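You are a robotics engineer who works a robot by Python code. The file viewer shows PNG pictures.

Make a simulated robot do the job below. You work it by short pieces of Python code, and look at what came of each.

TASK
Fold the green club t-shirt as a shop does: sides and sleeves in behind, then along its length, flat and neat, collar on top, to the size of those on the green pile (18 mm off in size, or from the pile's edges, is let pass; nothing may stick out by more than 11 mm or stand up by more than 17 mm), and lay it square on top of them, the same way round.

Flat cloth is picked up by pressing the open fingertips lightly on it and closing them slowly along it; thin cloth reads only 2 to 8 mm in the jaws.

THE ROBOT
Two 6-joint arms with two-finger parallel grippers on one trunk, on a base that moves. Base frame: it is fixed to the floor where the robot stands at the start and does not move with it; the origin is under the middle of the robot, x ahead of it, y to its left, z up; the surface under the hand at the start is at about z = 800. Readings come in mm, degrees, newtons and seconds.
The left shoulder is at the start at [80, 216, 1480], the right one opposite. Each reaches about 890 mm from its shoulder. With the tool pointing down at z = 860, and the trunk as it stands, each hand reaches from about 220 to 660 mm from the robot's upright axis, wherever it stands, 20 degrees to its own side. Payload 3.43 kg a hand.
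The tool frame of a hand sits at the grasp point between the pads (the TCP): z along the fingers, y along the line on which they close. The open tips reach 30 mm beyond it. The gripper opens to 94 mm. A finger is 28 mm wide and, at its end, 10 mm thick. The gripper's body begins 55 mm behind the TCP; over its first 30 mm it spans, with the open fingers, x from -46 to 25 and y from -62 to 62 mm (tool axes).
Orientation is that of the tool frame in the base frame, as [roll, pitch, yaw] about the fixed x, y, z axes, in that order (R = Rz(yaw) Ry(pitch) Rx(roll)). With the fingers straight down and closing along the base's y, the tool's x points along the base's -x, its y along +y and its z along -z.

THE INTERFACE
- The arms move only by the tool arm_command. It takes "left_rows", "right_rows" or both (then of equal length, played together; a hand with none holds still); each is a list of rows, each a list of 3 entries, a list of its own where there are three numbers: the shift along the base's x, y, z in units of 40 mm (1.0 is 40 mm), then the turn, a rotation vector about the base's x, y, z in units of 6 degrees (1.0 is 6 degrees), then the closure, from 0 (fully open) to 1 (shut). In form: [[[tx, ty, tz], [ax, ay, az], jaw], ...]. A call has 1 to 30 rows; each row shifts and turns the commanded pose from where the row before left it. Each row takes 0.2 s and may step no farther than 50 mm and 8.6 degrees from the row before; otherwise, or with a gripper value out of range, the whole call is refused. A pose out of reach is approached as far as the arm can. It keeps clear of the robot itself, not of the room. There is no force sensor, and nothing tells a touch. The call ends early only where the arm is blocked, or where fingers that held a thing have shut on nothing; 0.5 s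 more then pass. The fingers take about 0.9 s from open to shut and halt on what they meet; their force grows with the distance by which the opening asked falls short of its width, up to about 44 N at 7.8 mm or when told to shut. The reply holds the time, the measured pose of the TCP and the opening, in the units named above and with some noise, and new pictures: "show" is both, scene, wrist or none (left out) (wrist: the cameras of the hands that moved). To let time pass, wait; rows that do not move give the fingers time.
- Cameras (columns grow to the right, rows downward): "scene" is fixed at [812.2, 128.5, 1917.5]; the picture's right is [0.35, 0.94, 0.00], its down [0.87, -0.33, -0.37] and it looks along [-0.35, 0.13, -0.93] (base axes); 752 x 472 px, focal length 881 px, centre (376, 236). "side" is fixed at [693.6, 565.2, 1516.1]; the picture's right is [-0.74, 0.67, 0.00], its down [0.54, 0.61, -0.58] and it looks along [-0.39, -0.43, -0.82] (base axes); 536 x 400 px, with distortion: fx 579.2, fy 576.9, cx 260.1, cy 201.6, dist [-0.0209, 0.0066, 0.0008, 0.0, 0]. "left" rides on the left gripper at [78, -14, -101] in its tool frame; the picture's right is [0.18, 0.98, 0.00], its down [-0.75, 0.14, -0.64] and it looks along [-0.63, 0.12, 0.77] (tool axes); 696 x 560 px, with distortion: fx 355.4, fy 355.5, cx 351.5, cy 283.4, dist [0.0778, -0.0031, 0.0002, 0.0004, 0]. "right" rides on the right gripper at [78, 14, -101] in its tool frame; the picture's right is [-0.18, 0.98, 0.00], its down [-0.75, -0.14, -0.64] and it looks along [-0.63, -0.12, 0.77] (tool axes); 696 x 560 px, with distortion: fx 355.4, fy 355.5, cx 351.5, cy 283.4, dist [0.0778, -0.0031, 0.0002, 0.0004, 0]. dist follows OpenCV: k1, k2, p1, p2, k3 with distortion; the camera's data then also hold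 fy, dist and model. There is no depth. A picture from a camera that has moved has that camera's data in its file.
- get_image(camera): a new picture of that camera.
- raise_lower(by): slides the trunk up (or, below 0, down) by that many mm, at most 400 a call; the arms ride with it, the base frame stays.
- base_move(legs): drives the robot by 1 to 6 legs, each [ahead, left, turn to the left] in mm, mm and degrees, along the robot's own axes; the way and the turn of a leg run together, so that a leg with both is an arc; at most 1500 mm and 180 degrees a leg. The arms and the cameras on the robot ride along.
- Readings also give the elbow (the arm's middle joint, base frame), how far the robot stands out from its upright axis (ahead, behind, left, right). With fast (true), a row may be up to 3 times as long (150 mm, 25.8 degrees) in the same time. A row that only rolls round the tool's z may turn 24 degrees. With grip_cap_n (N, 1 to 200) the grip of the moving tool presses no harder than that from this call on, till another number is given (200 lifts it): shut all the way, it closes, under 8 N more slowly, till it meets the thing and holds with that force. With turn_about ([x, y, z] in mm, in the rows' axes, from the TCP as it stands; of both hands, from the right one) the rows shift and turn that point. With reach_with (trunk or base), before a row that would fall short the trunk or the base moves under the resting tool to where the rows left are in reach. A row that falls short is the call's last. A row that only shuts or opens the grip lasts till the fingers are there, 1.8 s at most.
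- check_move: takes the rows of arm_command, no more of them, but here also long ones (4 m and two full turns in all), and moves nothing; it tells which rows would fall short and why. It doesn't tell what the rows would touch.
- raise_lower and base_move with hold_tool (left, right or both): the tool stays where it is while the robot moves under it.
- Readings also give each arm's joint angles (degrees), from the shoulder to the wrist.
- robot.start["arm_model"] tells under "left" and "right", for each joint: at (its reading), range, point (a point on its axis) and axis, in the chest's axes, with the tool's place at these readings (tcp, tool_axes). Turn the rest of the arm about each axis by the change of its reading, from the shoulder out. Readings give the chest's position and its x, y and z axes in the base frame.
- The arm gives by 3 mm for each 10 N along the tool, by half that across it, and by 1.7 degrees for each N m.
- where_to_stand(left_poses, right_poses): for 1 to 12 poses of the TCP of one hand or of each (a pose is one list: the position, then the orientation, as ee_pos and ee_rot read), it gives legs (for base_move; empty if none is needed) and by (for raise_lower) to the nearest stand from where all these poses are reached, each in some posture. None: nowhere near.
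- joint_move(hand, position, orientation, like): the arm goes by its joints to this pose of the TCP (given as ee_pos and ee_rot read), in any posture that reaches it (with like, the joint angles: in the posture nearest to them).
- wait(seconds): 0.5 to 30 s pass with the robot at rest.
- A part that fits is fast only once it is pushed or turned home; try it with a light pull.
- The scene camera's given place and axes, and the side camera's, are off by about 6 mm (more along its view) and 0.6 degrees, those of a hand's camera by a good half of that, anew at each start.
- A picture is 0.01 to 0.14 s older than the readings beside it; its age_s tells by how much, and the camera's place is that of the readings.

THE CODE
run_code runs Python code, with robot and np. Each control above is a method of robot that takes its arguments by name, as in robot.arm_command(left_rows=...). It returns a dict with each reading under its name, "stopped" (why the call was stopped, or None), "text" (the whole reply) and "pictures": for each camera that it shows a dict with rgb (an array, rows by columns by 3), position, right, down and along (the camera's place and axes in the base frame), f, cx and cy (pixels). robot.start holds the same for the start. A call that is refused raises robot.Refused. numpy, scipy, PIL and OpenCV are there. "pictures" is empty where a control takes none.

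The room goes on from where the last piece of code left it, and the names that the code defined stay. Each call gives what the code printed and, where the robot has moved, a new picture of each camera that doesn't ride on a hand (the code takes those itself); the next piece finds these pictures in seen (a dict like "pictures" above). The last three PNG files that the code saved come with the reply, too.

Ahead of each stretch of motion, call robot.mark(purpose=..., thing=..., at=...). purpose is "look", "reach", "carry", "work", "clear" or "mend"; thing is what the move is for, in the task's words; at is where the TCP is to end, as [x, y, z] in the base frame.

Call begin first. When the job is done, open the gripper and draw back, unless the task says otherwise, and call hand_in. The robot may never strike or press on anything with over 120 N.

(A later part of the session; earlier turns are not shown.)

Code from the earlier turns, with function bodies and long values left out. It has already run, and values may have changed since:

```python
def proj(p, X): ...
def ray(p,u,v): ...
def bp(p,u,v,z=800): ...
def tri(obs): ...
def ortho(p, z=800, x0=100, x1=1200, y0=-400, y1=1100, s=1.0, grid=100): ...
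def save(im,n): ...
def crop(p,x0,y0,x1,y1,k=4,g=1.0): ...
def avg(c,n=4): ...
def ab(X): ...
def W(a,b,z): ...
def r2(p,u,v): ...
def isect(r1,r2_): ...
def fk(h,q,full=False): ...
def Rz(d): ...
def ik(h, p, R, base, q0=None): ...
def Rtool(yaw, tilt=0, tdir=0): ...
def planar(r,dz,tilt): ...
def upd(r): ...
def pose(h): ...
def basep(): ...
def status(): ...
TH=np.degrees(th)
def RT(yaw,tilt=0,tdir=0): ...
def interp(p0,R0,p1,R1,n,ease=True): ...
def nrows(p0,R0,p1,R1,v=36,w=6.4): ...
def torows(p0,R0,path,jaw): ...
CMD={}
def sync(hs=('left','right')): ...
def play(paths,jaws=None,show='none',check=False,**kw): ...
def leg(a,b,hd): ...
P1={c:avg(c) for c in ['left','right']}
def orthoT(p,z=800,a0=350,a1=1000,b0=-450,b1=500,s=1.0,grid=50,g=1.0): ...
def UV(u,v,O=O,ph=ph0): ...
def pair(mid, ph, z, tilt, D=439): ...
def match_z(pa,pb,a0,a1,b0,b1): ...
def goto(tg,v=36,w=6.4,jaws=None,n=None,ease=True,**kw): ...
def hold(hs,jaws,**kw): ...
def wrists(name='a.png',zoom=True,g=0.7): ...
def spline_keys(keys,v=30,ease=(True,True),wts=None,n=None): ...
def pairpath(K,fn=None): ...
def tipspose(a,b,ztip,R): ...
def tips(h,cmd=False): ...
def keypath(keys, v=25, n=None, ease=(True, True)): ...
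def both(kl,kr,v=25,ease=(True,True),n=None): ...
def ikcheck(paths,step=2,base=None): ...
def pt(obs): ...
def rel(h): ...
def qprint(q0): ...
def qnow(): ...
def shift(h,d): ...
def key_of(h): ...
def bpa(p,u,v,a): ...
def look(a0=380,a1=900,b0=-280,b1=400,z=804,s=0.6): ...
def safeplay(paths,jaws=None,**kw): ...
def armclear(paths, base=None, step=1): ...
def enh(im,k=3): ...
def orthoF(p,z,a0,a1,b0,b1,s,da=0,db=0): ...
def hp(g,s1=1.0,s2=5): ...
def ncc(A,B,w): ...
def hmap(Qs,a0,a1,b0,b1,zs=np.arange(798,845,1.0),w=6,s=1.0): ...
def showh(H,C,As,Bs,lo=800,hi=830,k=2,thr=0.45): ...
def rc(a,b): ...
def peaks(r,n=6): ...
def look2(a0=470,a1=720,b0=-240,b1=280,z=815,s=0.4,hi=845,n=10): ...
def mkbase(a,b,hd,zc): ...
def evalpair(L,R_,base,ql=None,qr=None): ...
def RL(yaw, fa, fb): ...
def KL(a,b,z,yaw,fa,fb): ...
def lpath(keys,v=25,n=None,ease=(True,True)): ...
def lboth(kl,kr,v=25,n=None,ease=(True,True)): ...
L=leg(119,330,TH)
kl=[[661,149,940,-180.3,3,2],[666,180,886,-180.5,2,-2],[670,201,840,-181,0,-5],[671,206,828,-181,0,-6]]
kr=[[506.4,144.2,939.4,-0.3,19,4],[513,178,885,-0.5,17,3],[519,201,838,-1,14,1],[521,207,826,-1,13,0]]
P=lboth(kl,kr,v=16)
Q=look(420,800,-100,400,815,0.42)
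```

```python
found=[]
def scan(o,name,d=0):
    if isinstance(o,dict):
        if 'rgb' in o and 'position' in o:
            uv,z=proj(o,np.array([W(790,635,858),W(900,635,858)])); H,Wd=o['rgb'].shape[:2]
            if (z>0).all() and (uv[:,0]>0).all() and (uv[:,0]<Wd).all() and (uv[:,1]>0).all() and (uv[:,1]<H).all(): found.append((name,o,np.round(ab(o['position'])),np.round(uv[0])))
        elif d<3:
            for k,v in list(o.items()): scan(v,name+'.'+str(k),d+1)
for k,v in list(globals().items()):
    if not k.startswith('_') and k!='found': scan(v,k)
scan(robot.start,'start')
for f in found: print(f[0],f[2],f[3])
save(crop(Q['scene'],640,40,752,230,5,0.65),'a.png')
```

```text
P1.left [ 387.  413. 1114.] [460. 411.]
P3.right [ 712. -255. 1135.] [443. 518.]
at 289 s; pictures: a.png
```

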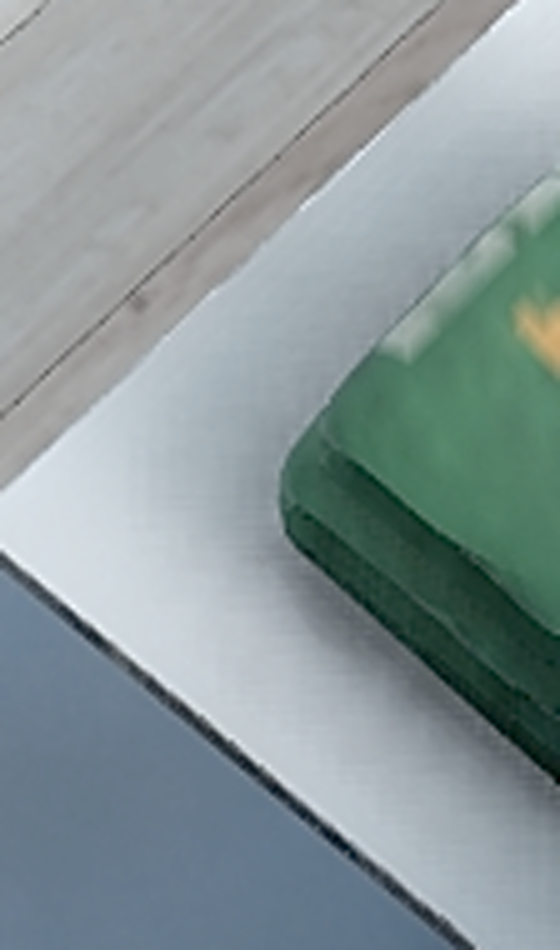

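```python
pp=P1['left']
save(crop(pp,380,340,560,480,6,0.7),'a.png')
save(np.hstack([orthoT(pp,858,640,940,500,770,0.4,grid=20,g=0.7),orthoT(Q['scene'],858,640,940,500,770,0.4,grid=20,g=0.7)]),'b.png')
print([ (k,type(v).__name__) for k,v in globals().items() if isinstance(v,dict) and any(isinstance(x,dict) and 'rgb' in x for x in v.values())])
```

```text
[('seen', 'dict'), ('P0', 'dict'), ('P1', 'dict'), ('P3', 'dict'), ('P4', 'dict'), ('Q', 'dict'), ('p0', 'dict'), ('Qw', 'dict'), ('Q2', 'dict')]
at 289 s; pictures: a.png, b.png
```

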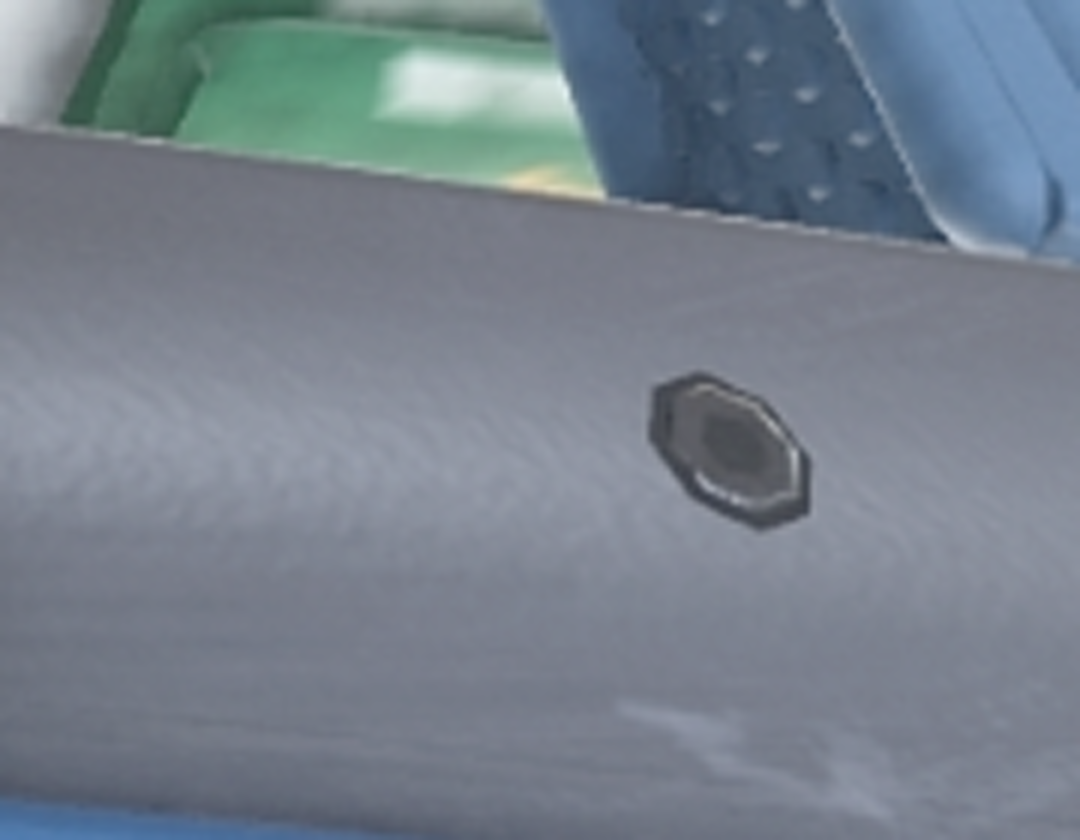

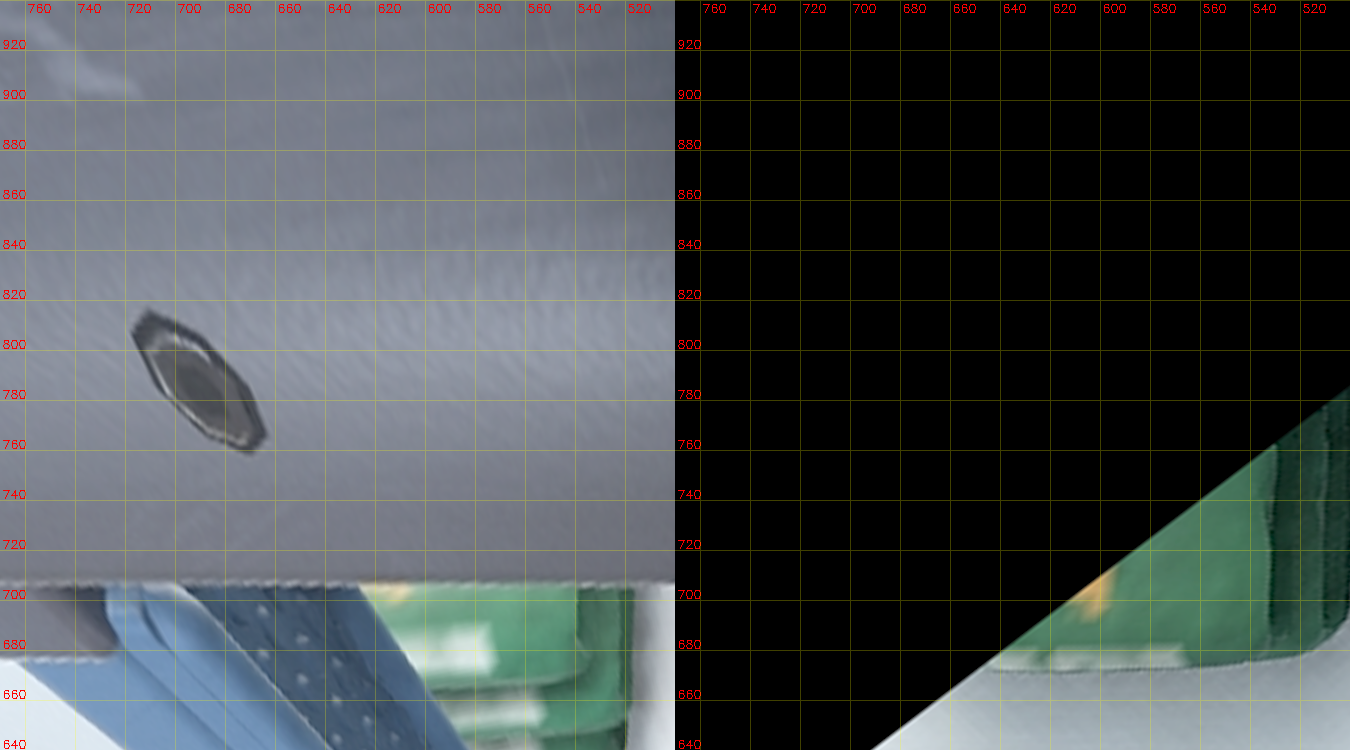

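```python
Q={c:avg(c,8) for c in ['scene','left','right']}
save(np.hstack([crop(Q['left'],230,120,450,300,3.5,0.75),crop(Q['right'],260,120,480,300,3.5,0.75)]),'a.png')
save(orthoT(Q['scene'],825,480,720,160,280,0.22,grid=20,g=0.65),'b.png')
save(np.hstack([orthoT(Q['left'],822,600,720,160,280,0.2,grid=10,g=0.7),orthoT(Q['right'],820,480,600,160,280,0.2,grid=10,g=0.7)]),'c.png')
```

```text
at 289 s; pictures: a.png, b.png, c.png
```

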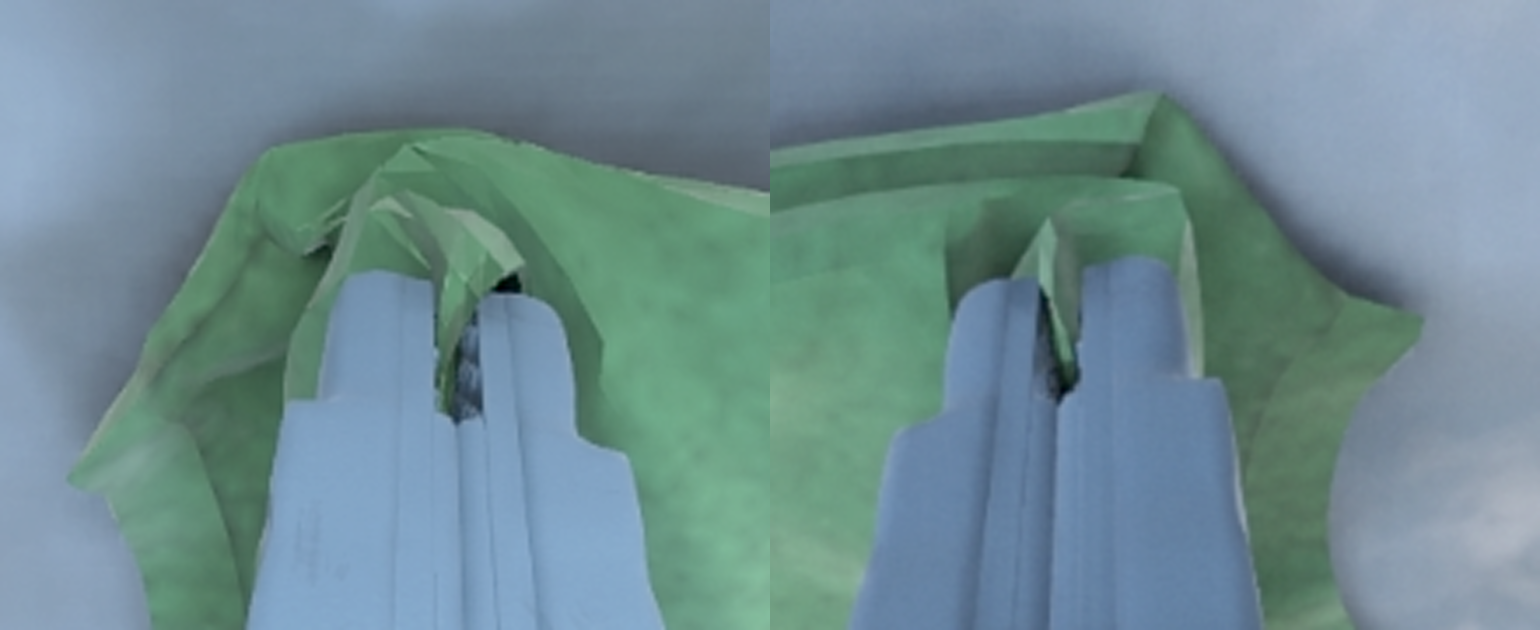

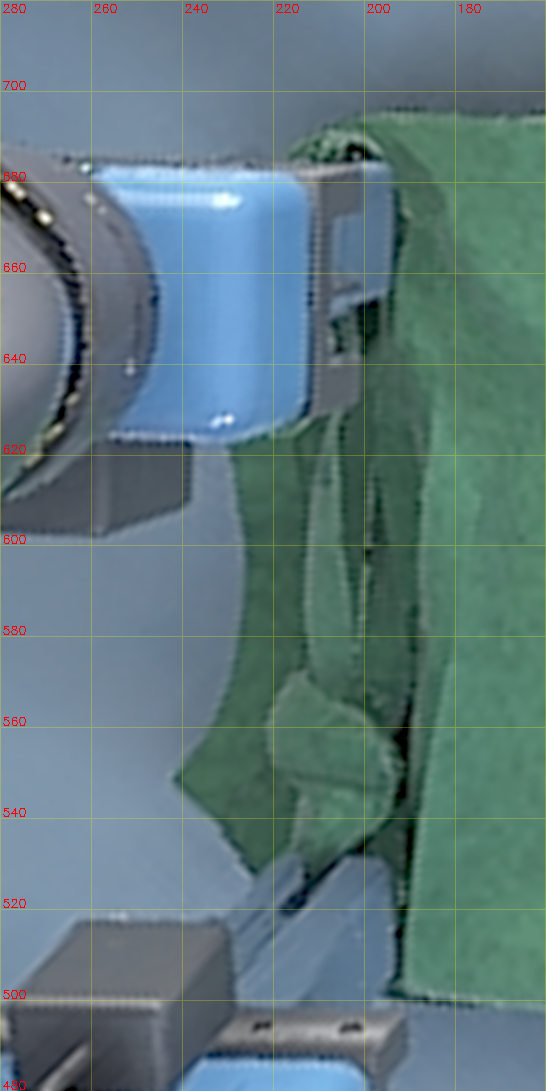

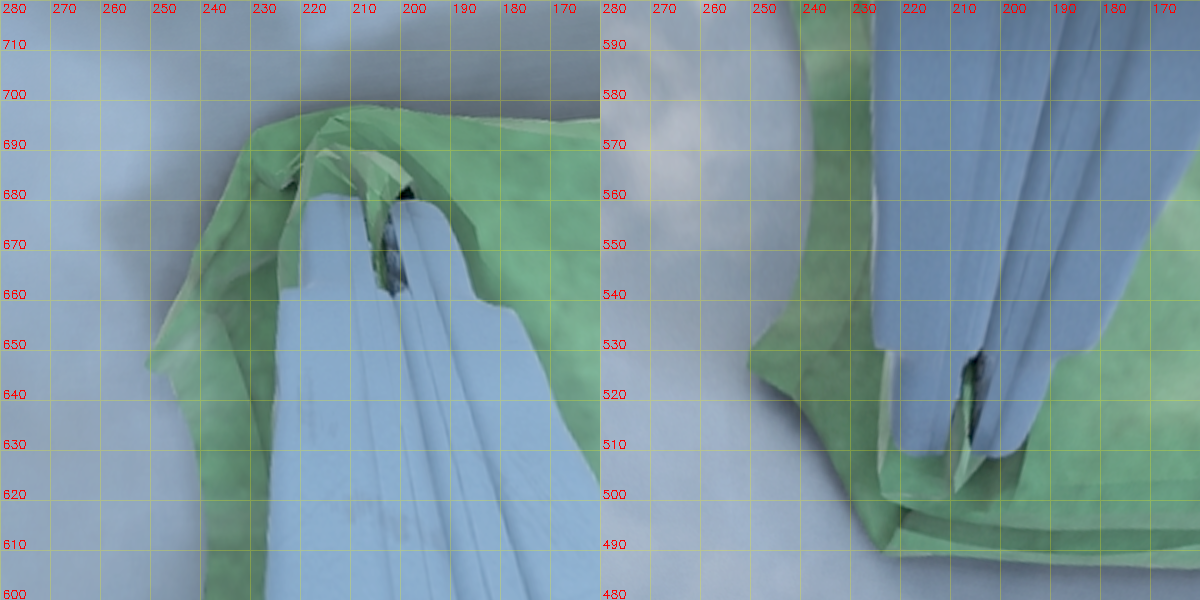

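```python
kl=[[671,206,828,-181,0,-6],[668,180,880,-181,4,-7],[664,105,962,-180,13,-14],[661,8,998,-180,20,-24]]
kr=[[521,207,826,-1,13,0],[518,180,879,-1,17,0],[512,104,961,0,25,-2],[508,6,997,0,29,-6]]
P=lboth(kl,kr,v=26); ikcheck(P,1); print(armclear(P))
print(robot.check_move(**{h+'_rows':torows(*CMD[h],P[h],1) for h in P})['text'])
```

```text
n 14 dist [150. 150. 150. 150. 151. 151. 151. 152. 152. 152. 153. 153. 153. 153.]
left maxerr 0.0 qmin [ -49.    36.7    0.    48.4    0.5  -90.6 -147.1] qmax [ -34.    43.     0.    69.7    4.7  -75.1 -130.7]
right maxerr 0.0 qmin [ -18.2  -16.5    0.   115.1   -4.2 -101.2  -21.1] qmax [ 23.5 -11.2   0.  144.2   6.  -90.9  18.4]
[138 139 142 146 150 153 157 161 165 166 165 164 163 162]
every row is in reach
at 289 s; pictures: scene, side
```

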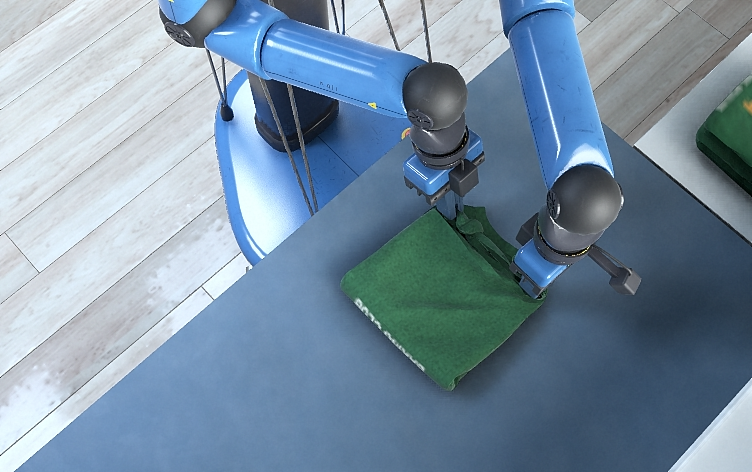

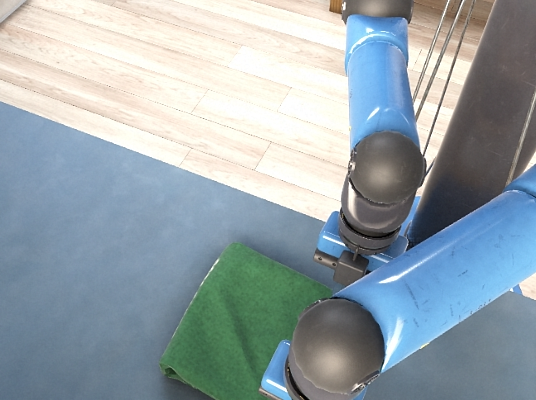

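```python
robot.mark(purpose='mend',thing='green club t-shirt: lay the length fold 15 mm longer',at=[float(x) for x in W(671,182,858)])
safeplay(P); status()
Q=look(420,800,-100,400,815,0.42)
```

```text
left err [-0.4  2.3  1. ]
right err [-0.   2.7  0.4]
left ab [ 650.6   22.3 1024.6] z-axis(ab) [0.33, -0.4, -0.85] open 3.2 q [-48.9, 41.7, 0.0, 66.0, 0.5, -76.1, -130.7]
right ab [ 493.5   11.7 1023.5] z-axis(ab) [0.48, -0.1, -0.87] open 3.4 q [22.6, -14.3, 0.0, 144.7, 5.6, -101.2, -20.6]
base ab [ 117.5  332.9 1384.6] hd 22.7 t 292.5 stopped None
at 293 s; pictures: scene, side, a.png, b.png, c.png
```

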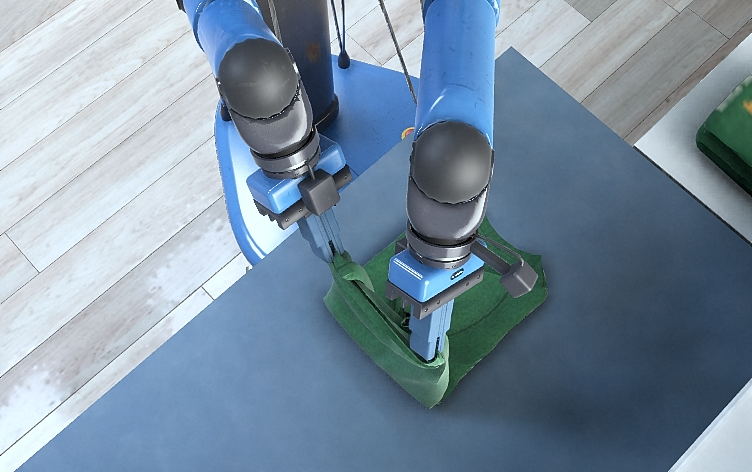

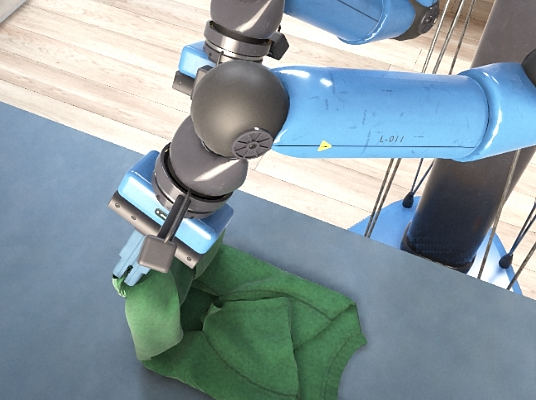

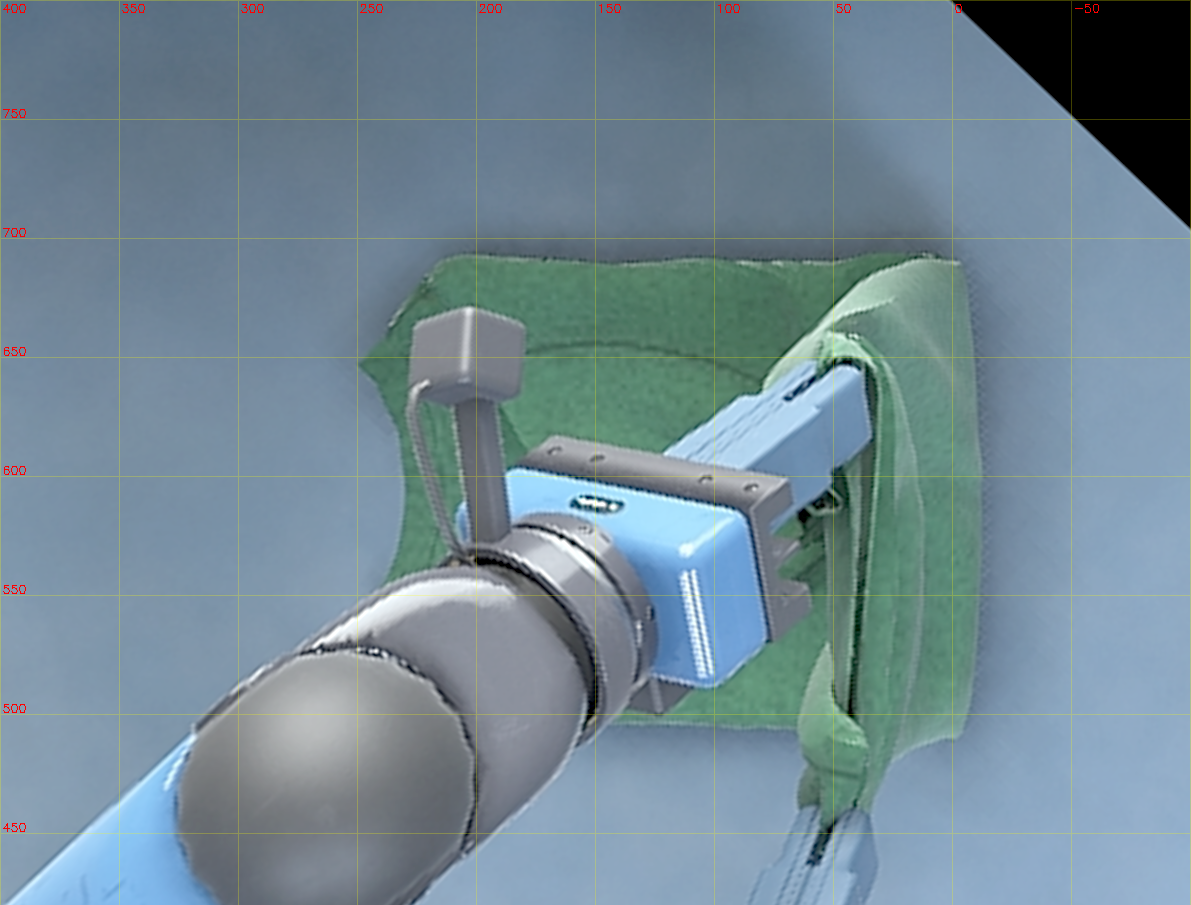

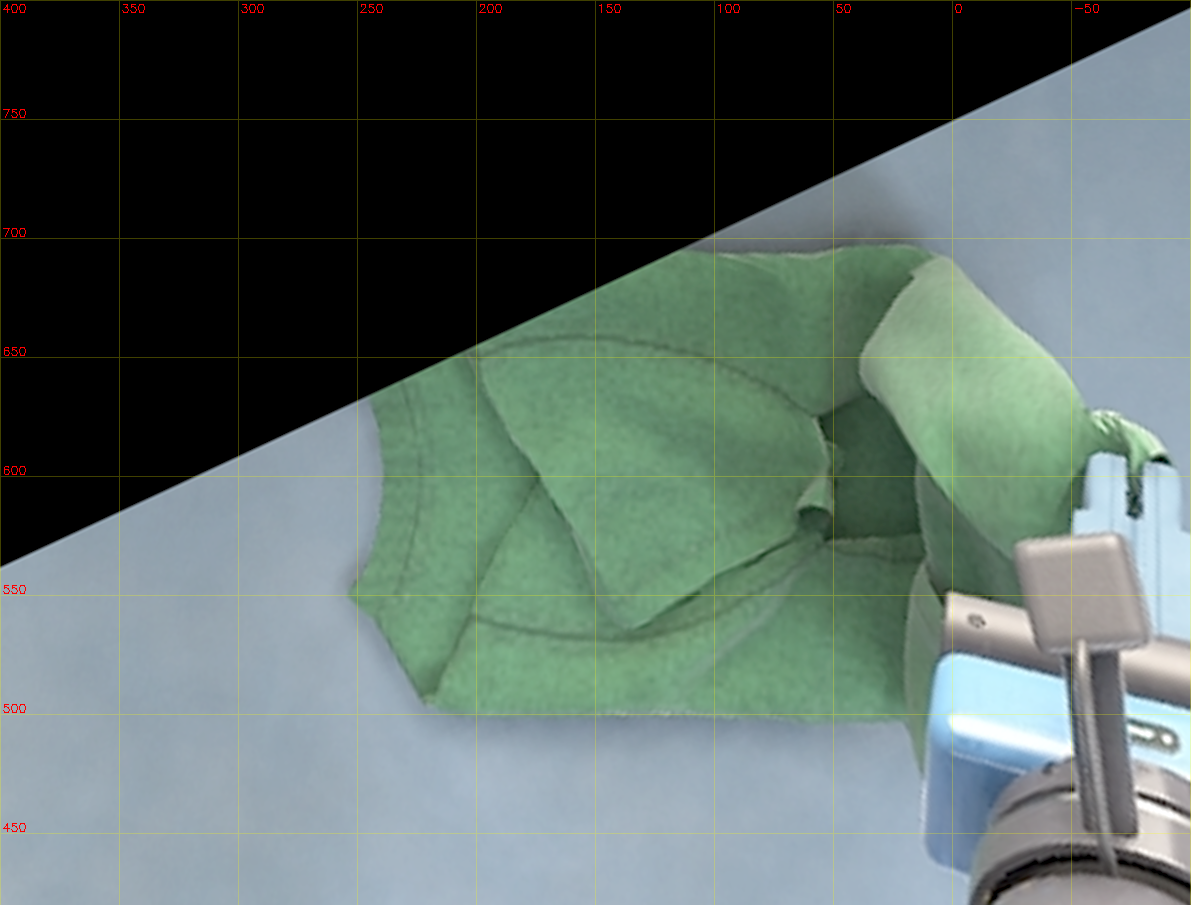

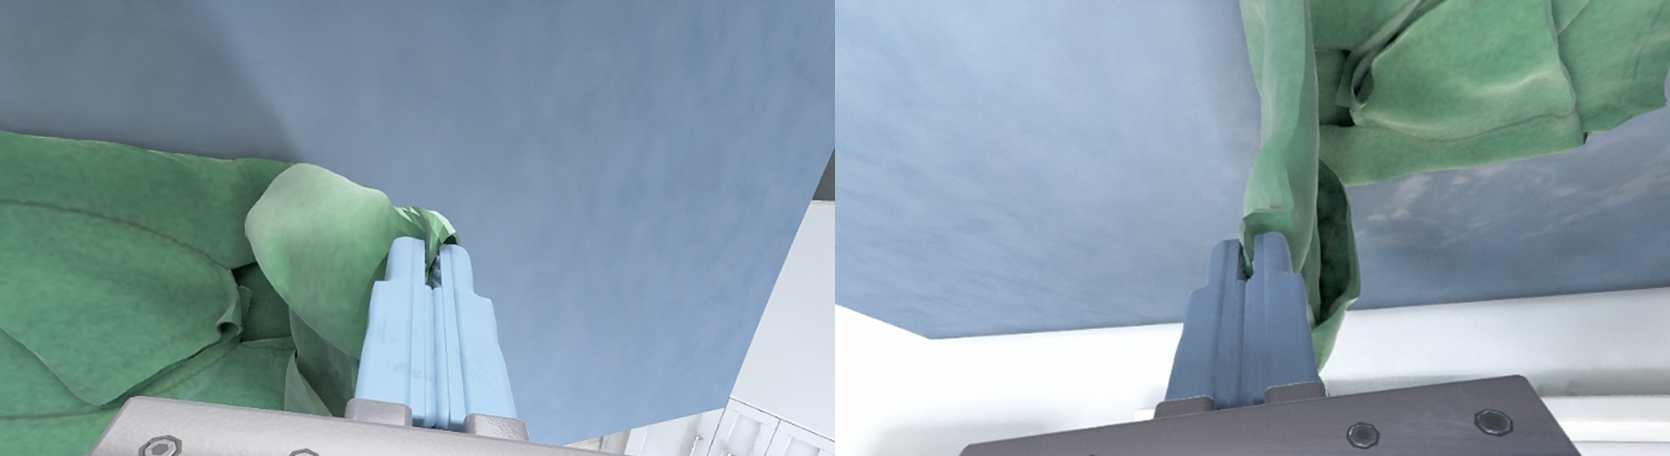

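```python
kl=[kl[-1],[663,64,985,-180,16,-19],[666,117,937,-180,10,-14],[669,154,879,-181,4,-11],[671,173,838,-181,0,-10],[671,175,832,-181,0,-10]]
kr=[kr[-1],[510,63,984,0,27,-5],[514,116,936,0,22,-4],[517,153,878,-1,17,-4],[520,172,836,-1,13,-4],[520,174,830,-1,13,-4]]
P=lboth(kl,kr,v=20); ikcheck(P,2); print(armclear(P,step=2))
safeplay(P); status()
Q=look(420,800,-100,400,815,0.42)
```

```text
n 16 dist [153. 153. 153. 153. 153. 153. 152. 152. 152. 152. 152. 152. 152. 151. 151. 151.]
left maxerr 0.0 qmin [ -48.6   37.6    0.    42.1    0.7  -87.  -147.3] qmax [ -34.9   42.6    0.    69.5    8.4  -76.4 -131.1]
right maxerr 0.0 qmin [ -15.4  -16.     0.   114.8   -7.3 -101.2  -19.8] qmax [ 21.9 -11.6   0.  144.5   5.3 -91.5  15.2]
[163 165 167 162 156 152 146 143]
left err [-0.2  1.9  1.2]
right err [-0.5  2.   0.4]
left ab [670.8 182.1 862.7] z-axis(ab) [-0.0, -0.18, -0.98] open 3.2 q [-34.6, 39.3, 0.0, 45.9, 8.5, -79.5, -146.9]
right ab [512.8 178.1 859.6] z-axis(ab) [0.23, -0.07, -0.97] open 3.4 q [-16.6, -12.3, 0.0, 115.4, -7.6, -91.3, 15.8]
base ab [ 117.5  332.9 1384.6] hd 22.7 t 296.7 stopped None
at 298 s; pictures: scene, side, a.png, b.png, c.png
```

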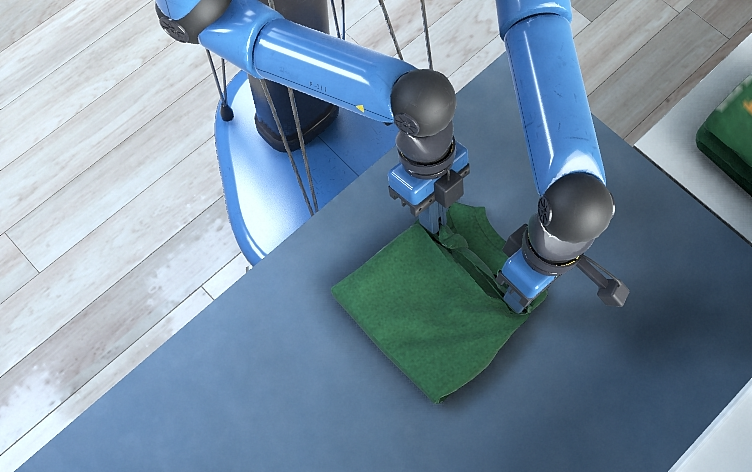

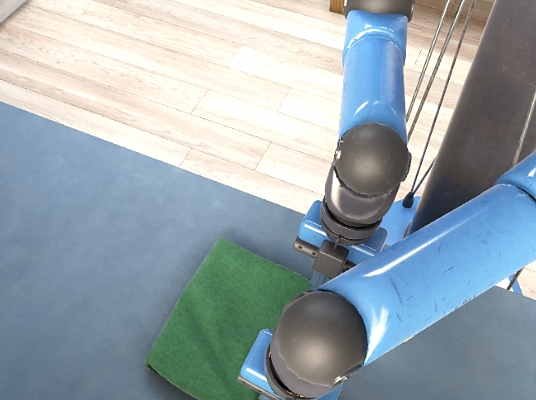

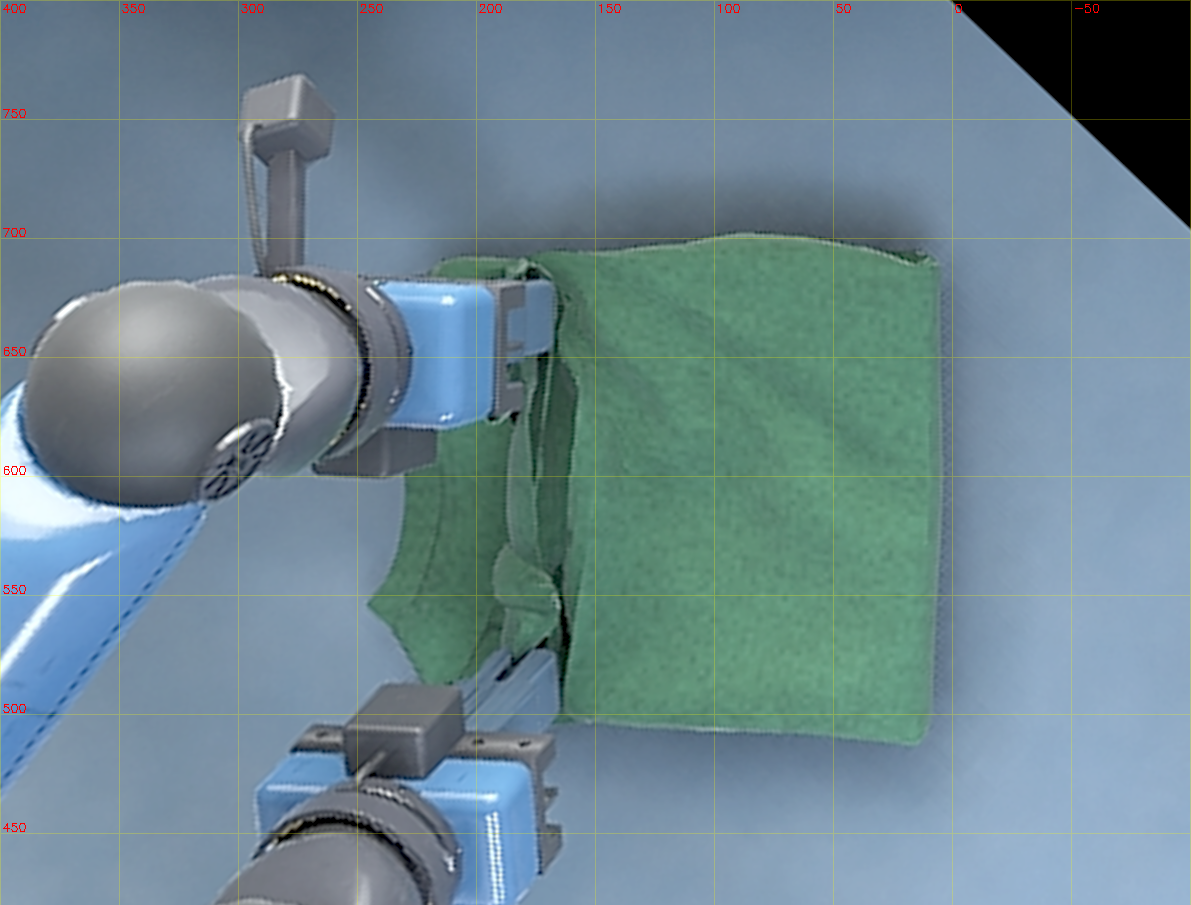

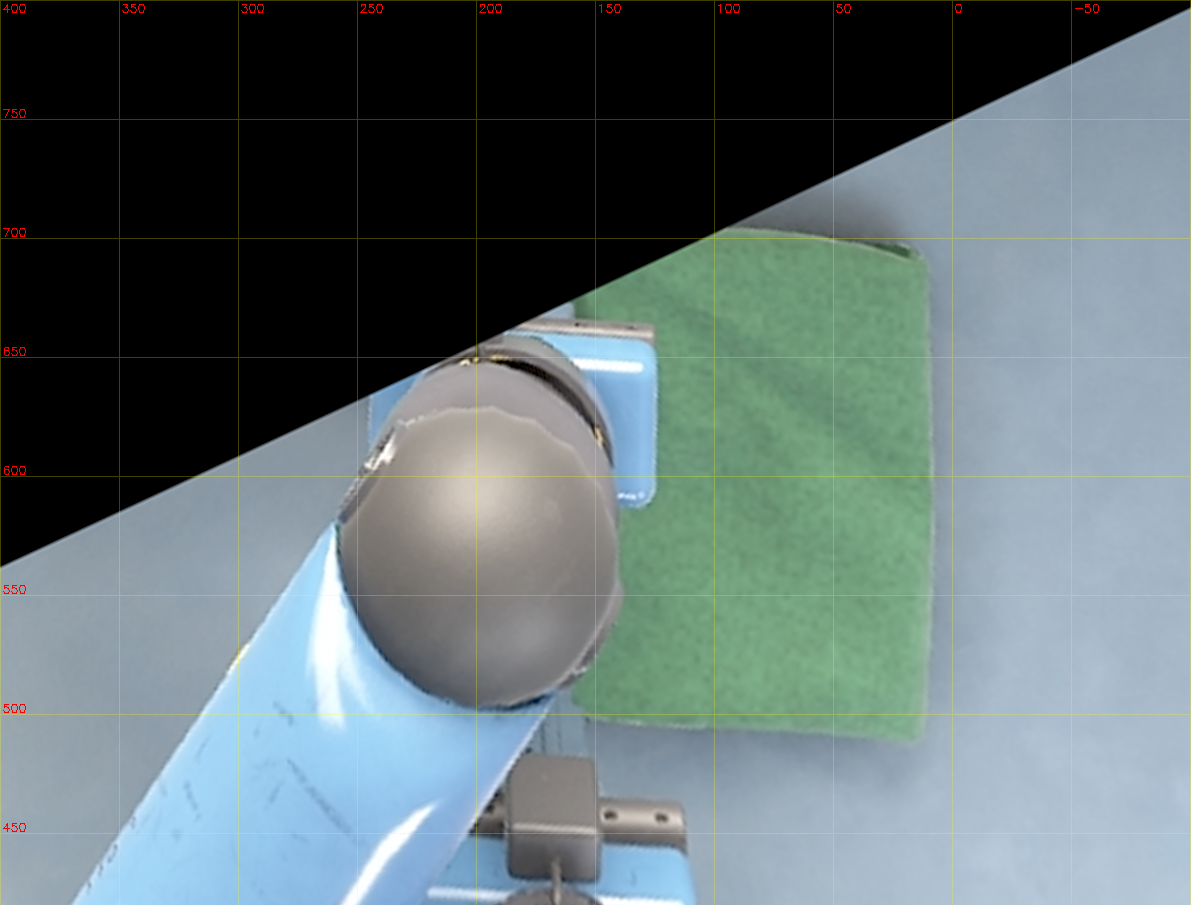

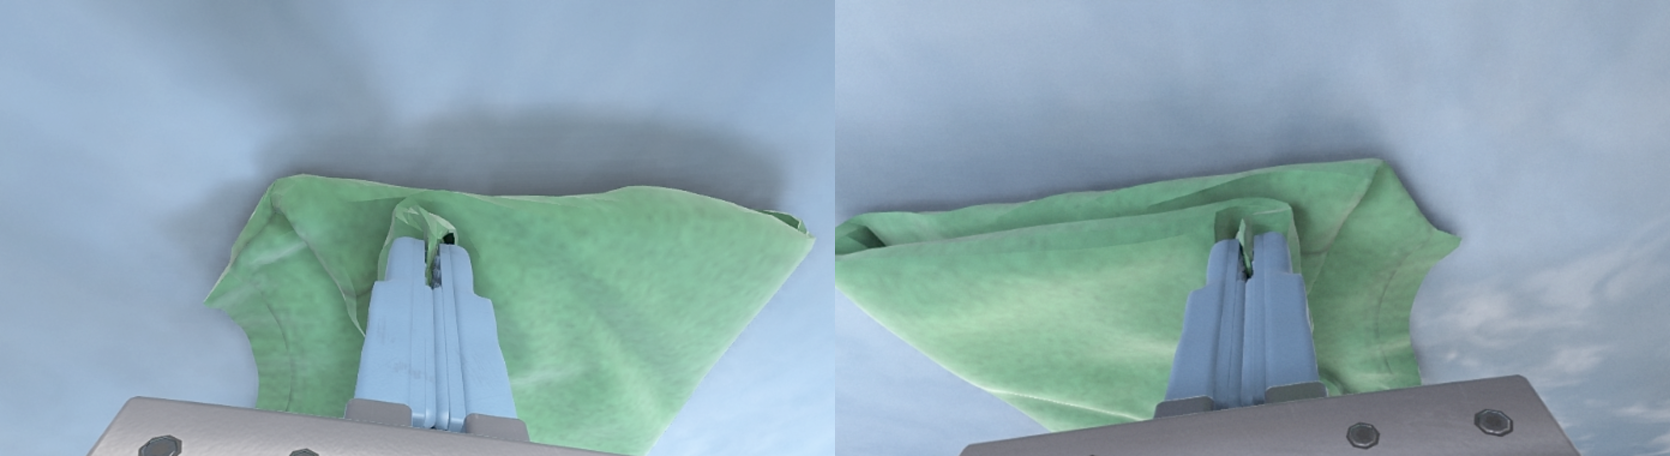

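```python
kl=[kl[-1],[671,186,833,-181,0,-10],[671,200,834,-181,0,-10]]
kr=[kr[-1],[520,185,831,-1,13,-4],[520,199,831,-1,13,-4]]
P=lboth(kl,kr,n=4); print(armclear(P))
robot.mark(purpose='clear',thing='hem of the green club t-shirt',at=[float(x) for x in P['left'][-1][0]])
safeplay(P,{'left':[0.7,0.5,0.45,0.45],'right':[0.7,0.5,0.45,0.45]}); status()
Q=look(420,800,-100,400,815,0.42)
```

```text
n 4 dist [151. 151. 151. 151.]
[142 140 138 136]
left err [-0.1  2.3  0.2]
right err [-0.4  2.5  0.3]
left ab [670.9 207.5 863.7] z-axis(ab) [-0.0, -0.18, -0.98] open 51.9 q [-32.4, 35.6, 0.0, 52.8, 8.7, -82.9, -148.6]
right ab [512.8 203.6 860.5] z-axis(ab) [0.23, -0.07, -0.97] open 52.1 q [-21.4, -10.9, 0.0, 114.4, -8.4, -92.4, 20.4]
base ab [ 117.5  332.9 1384.6] hd 22.7 t 298.9 stopped None
at 299 s; pictures: scene, side, a.png, b.png, c.png
```

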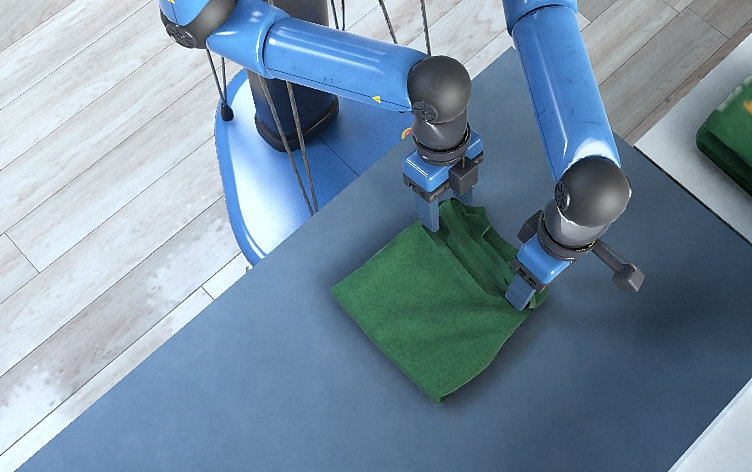

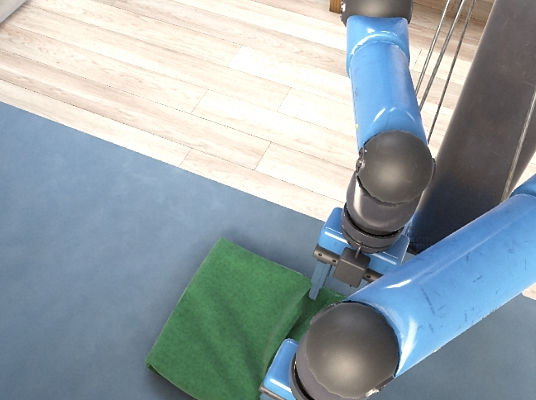

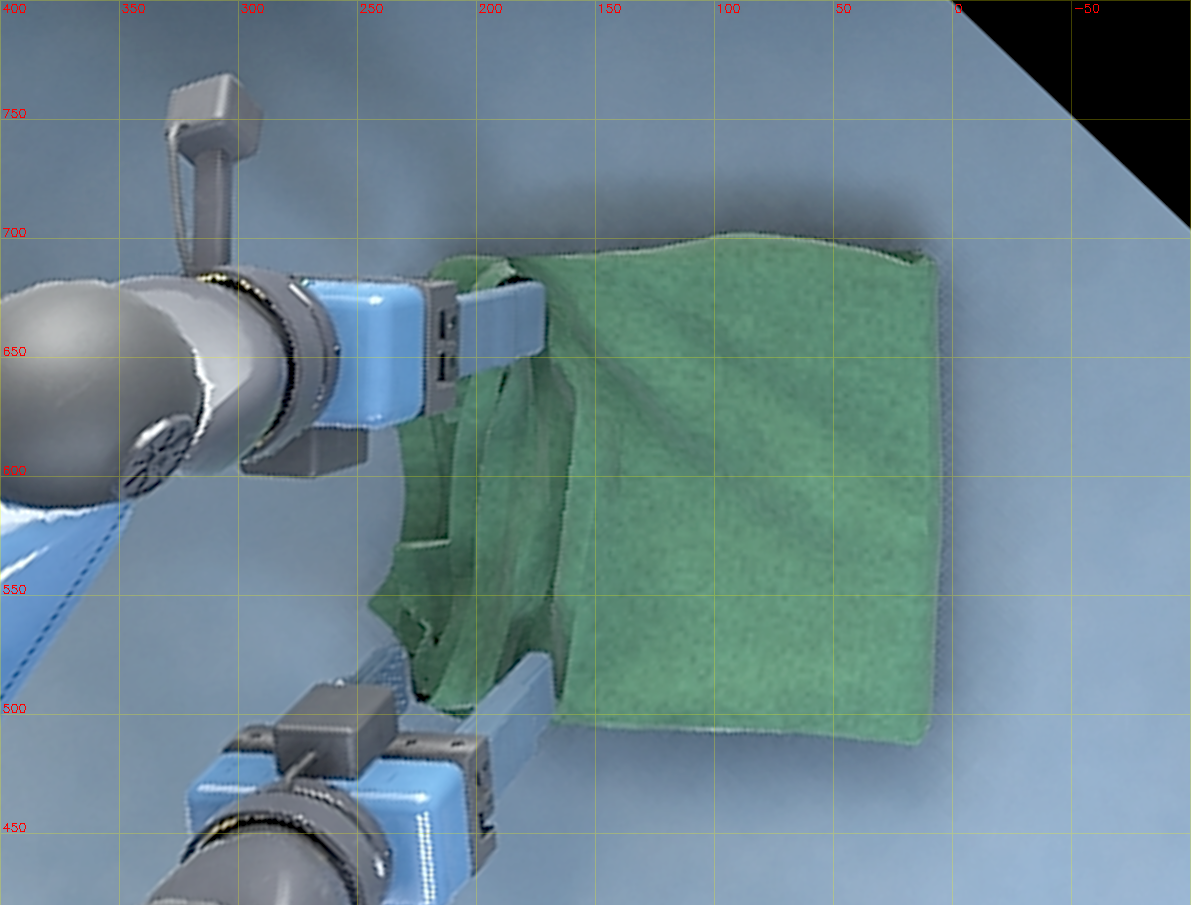

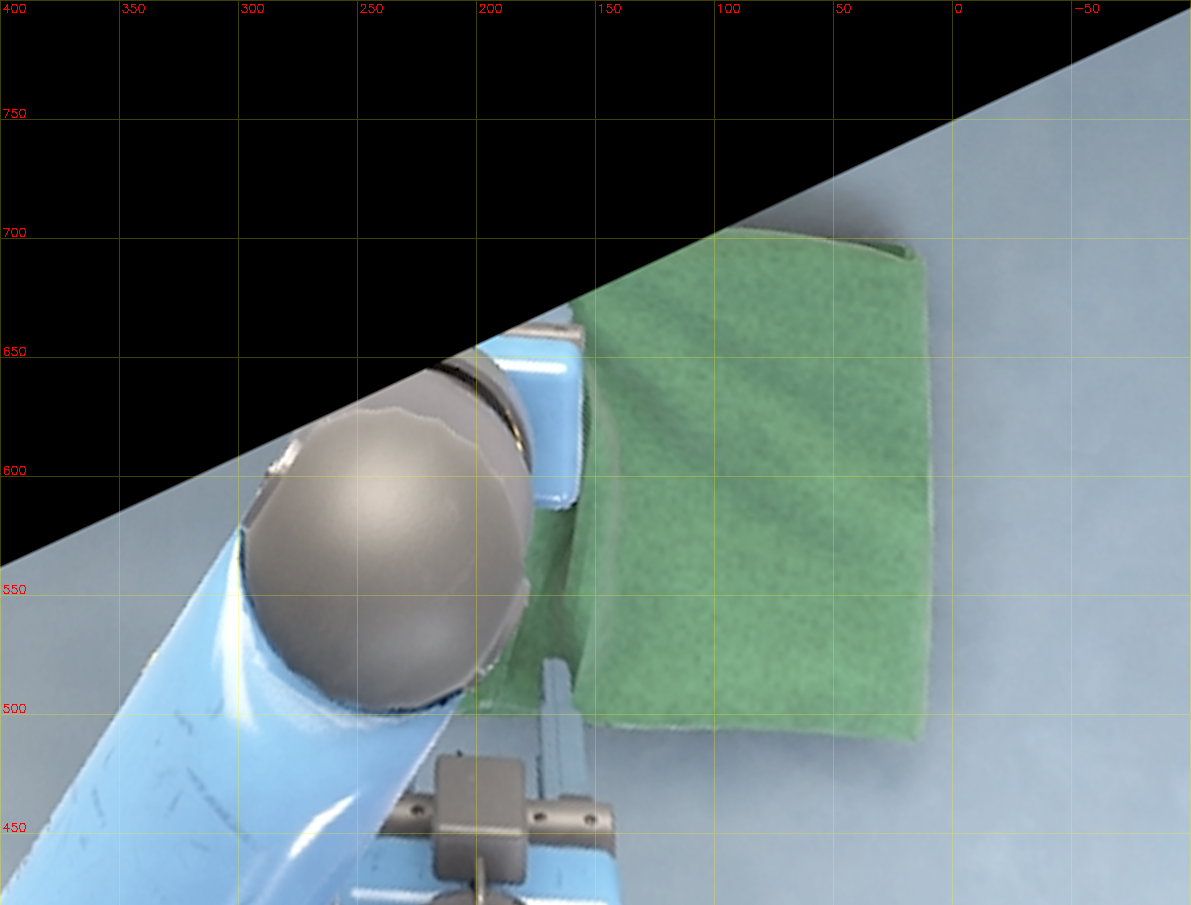

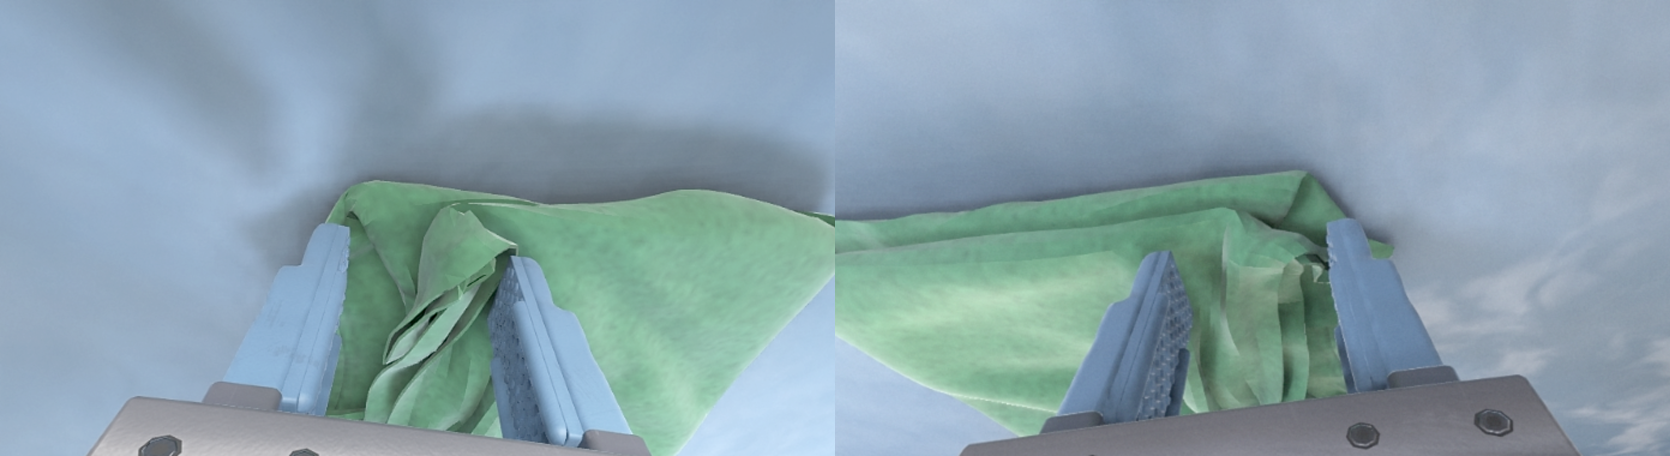

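```python
kl=[kl[-1],[671,214,827,-181,0,-10],[672,236,823,-181,0,-10]]
kr=[kr[-1],[520,213,826,-1,14,-3],[520,235,821.5,-1,15,-2]]
P=lboth(kl,kr,n=7); print(armclear(P))
robot.mark(purpose='work',thing='green club t-shirt: smooth the hem',at=[float(x) for x in P['left'][-1][0]])
jj=[0.45,0.48,0.52,0.56,0.6,0.64,0.66]
safeplay(P,{'left':jj,'right':jj}); status()
Q=look(420,800,-100,400,815,0.42)
```

```text
n 7 dist [151. 151. 151. 151. 151. 152. 152.]
[137 138 139 139 139 139 139]
left err [0.3 2.1 0.5]
right err [-0.5  2.9  0.2]
left ab [672.3 243.3 853. ] z-axis(ab) [-0.0, -0.18, -0.98] open 31.0 q [-29.2, 31.9, 0.0, 57.3, 9.0, -84.2, -151.8]
right ab [511.7 238.9 850.7] z-axis(ab) [0.26, -0.04, -0.96] open 31.2 q [-27.3, -10.3, 0.0, 111.9, -8.8, -89.1, 27.0]
base ab [ 117.5  332.9 1384.6] hd 22.7 t 301.6 stopped None
at 302 s; pictures: scene, side, a.png, b.png, c.png
```

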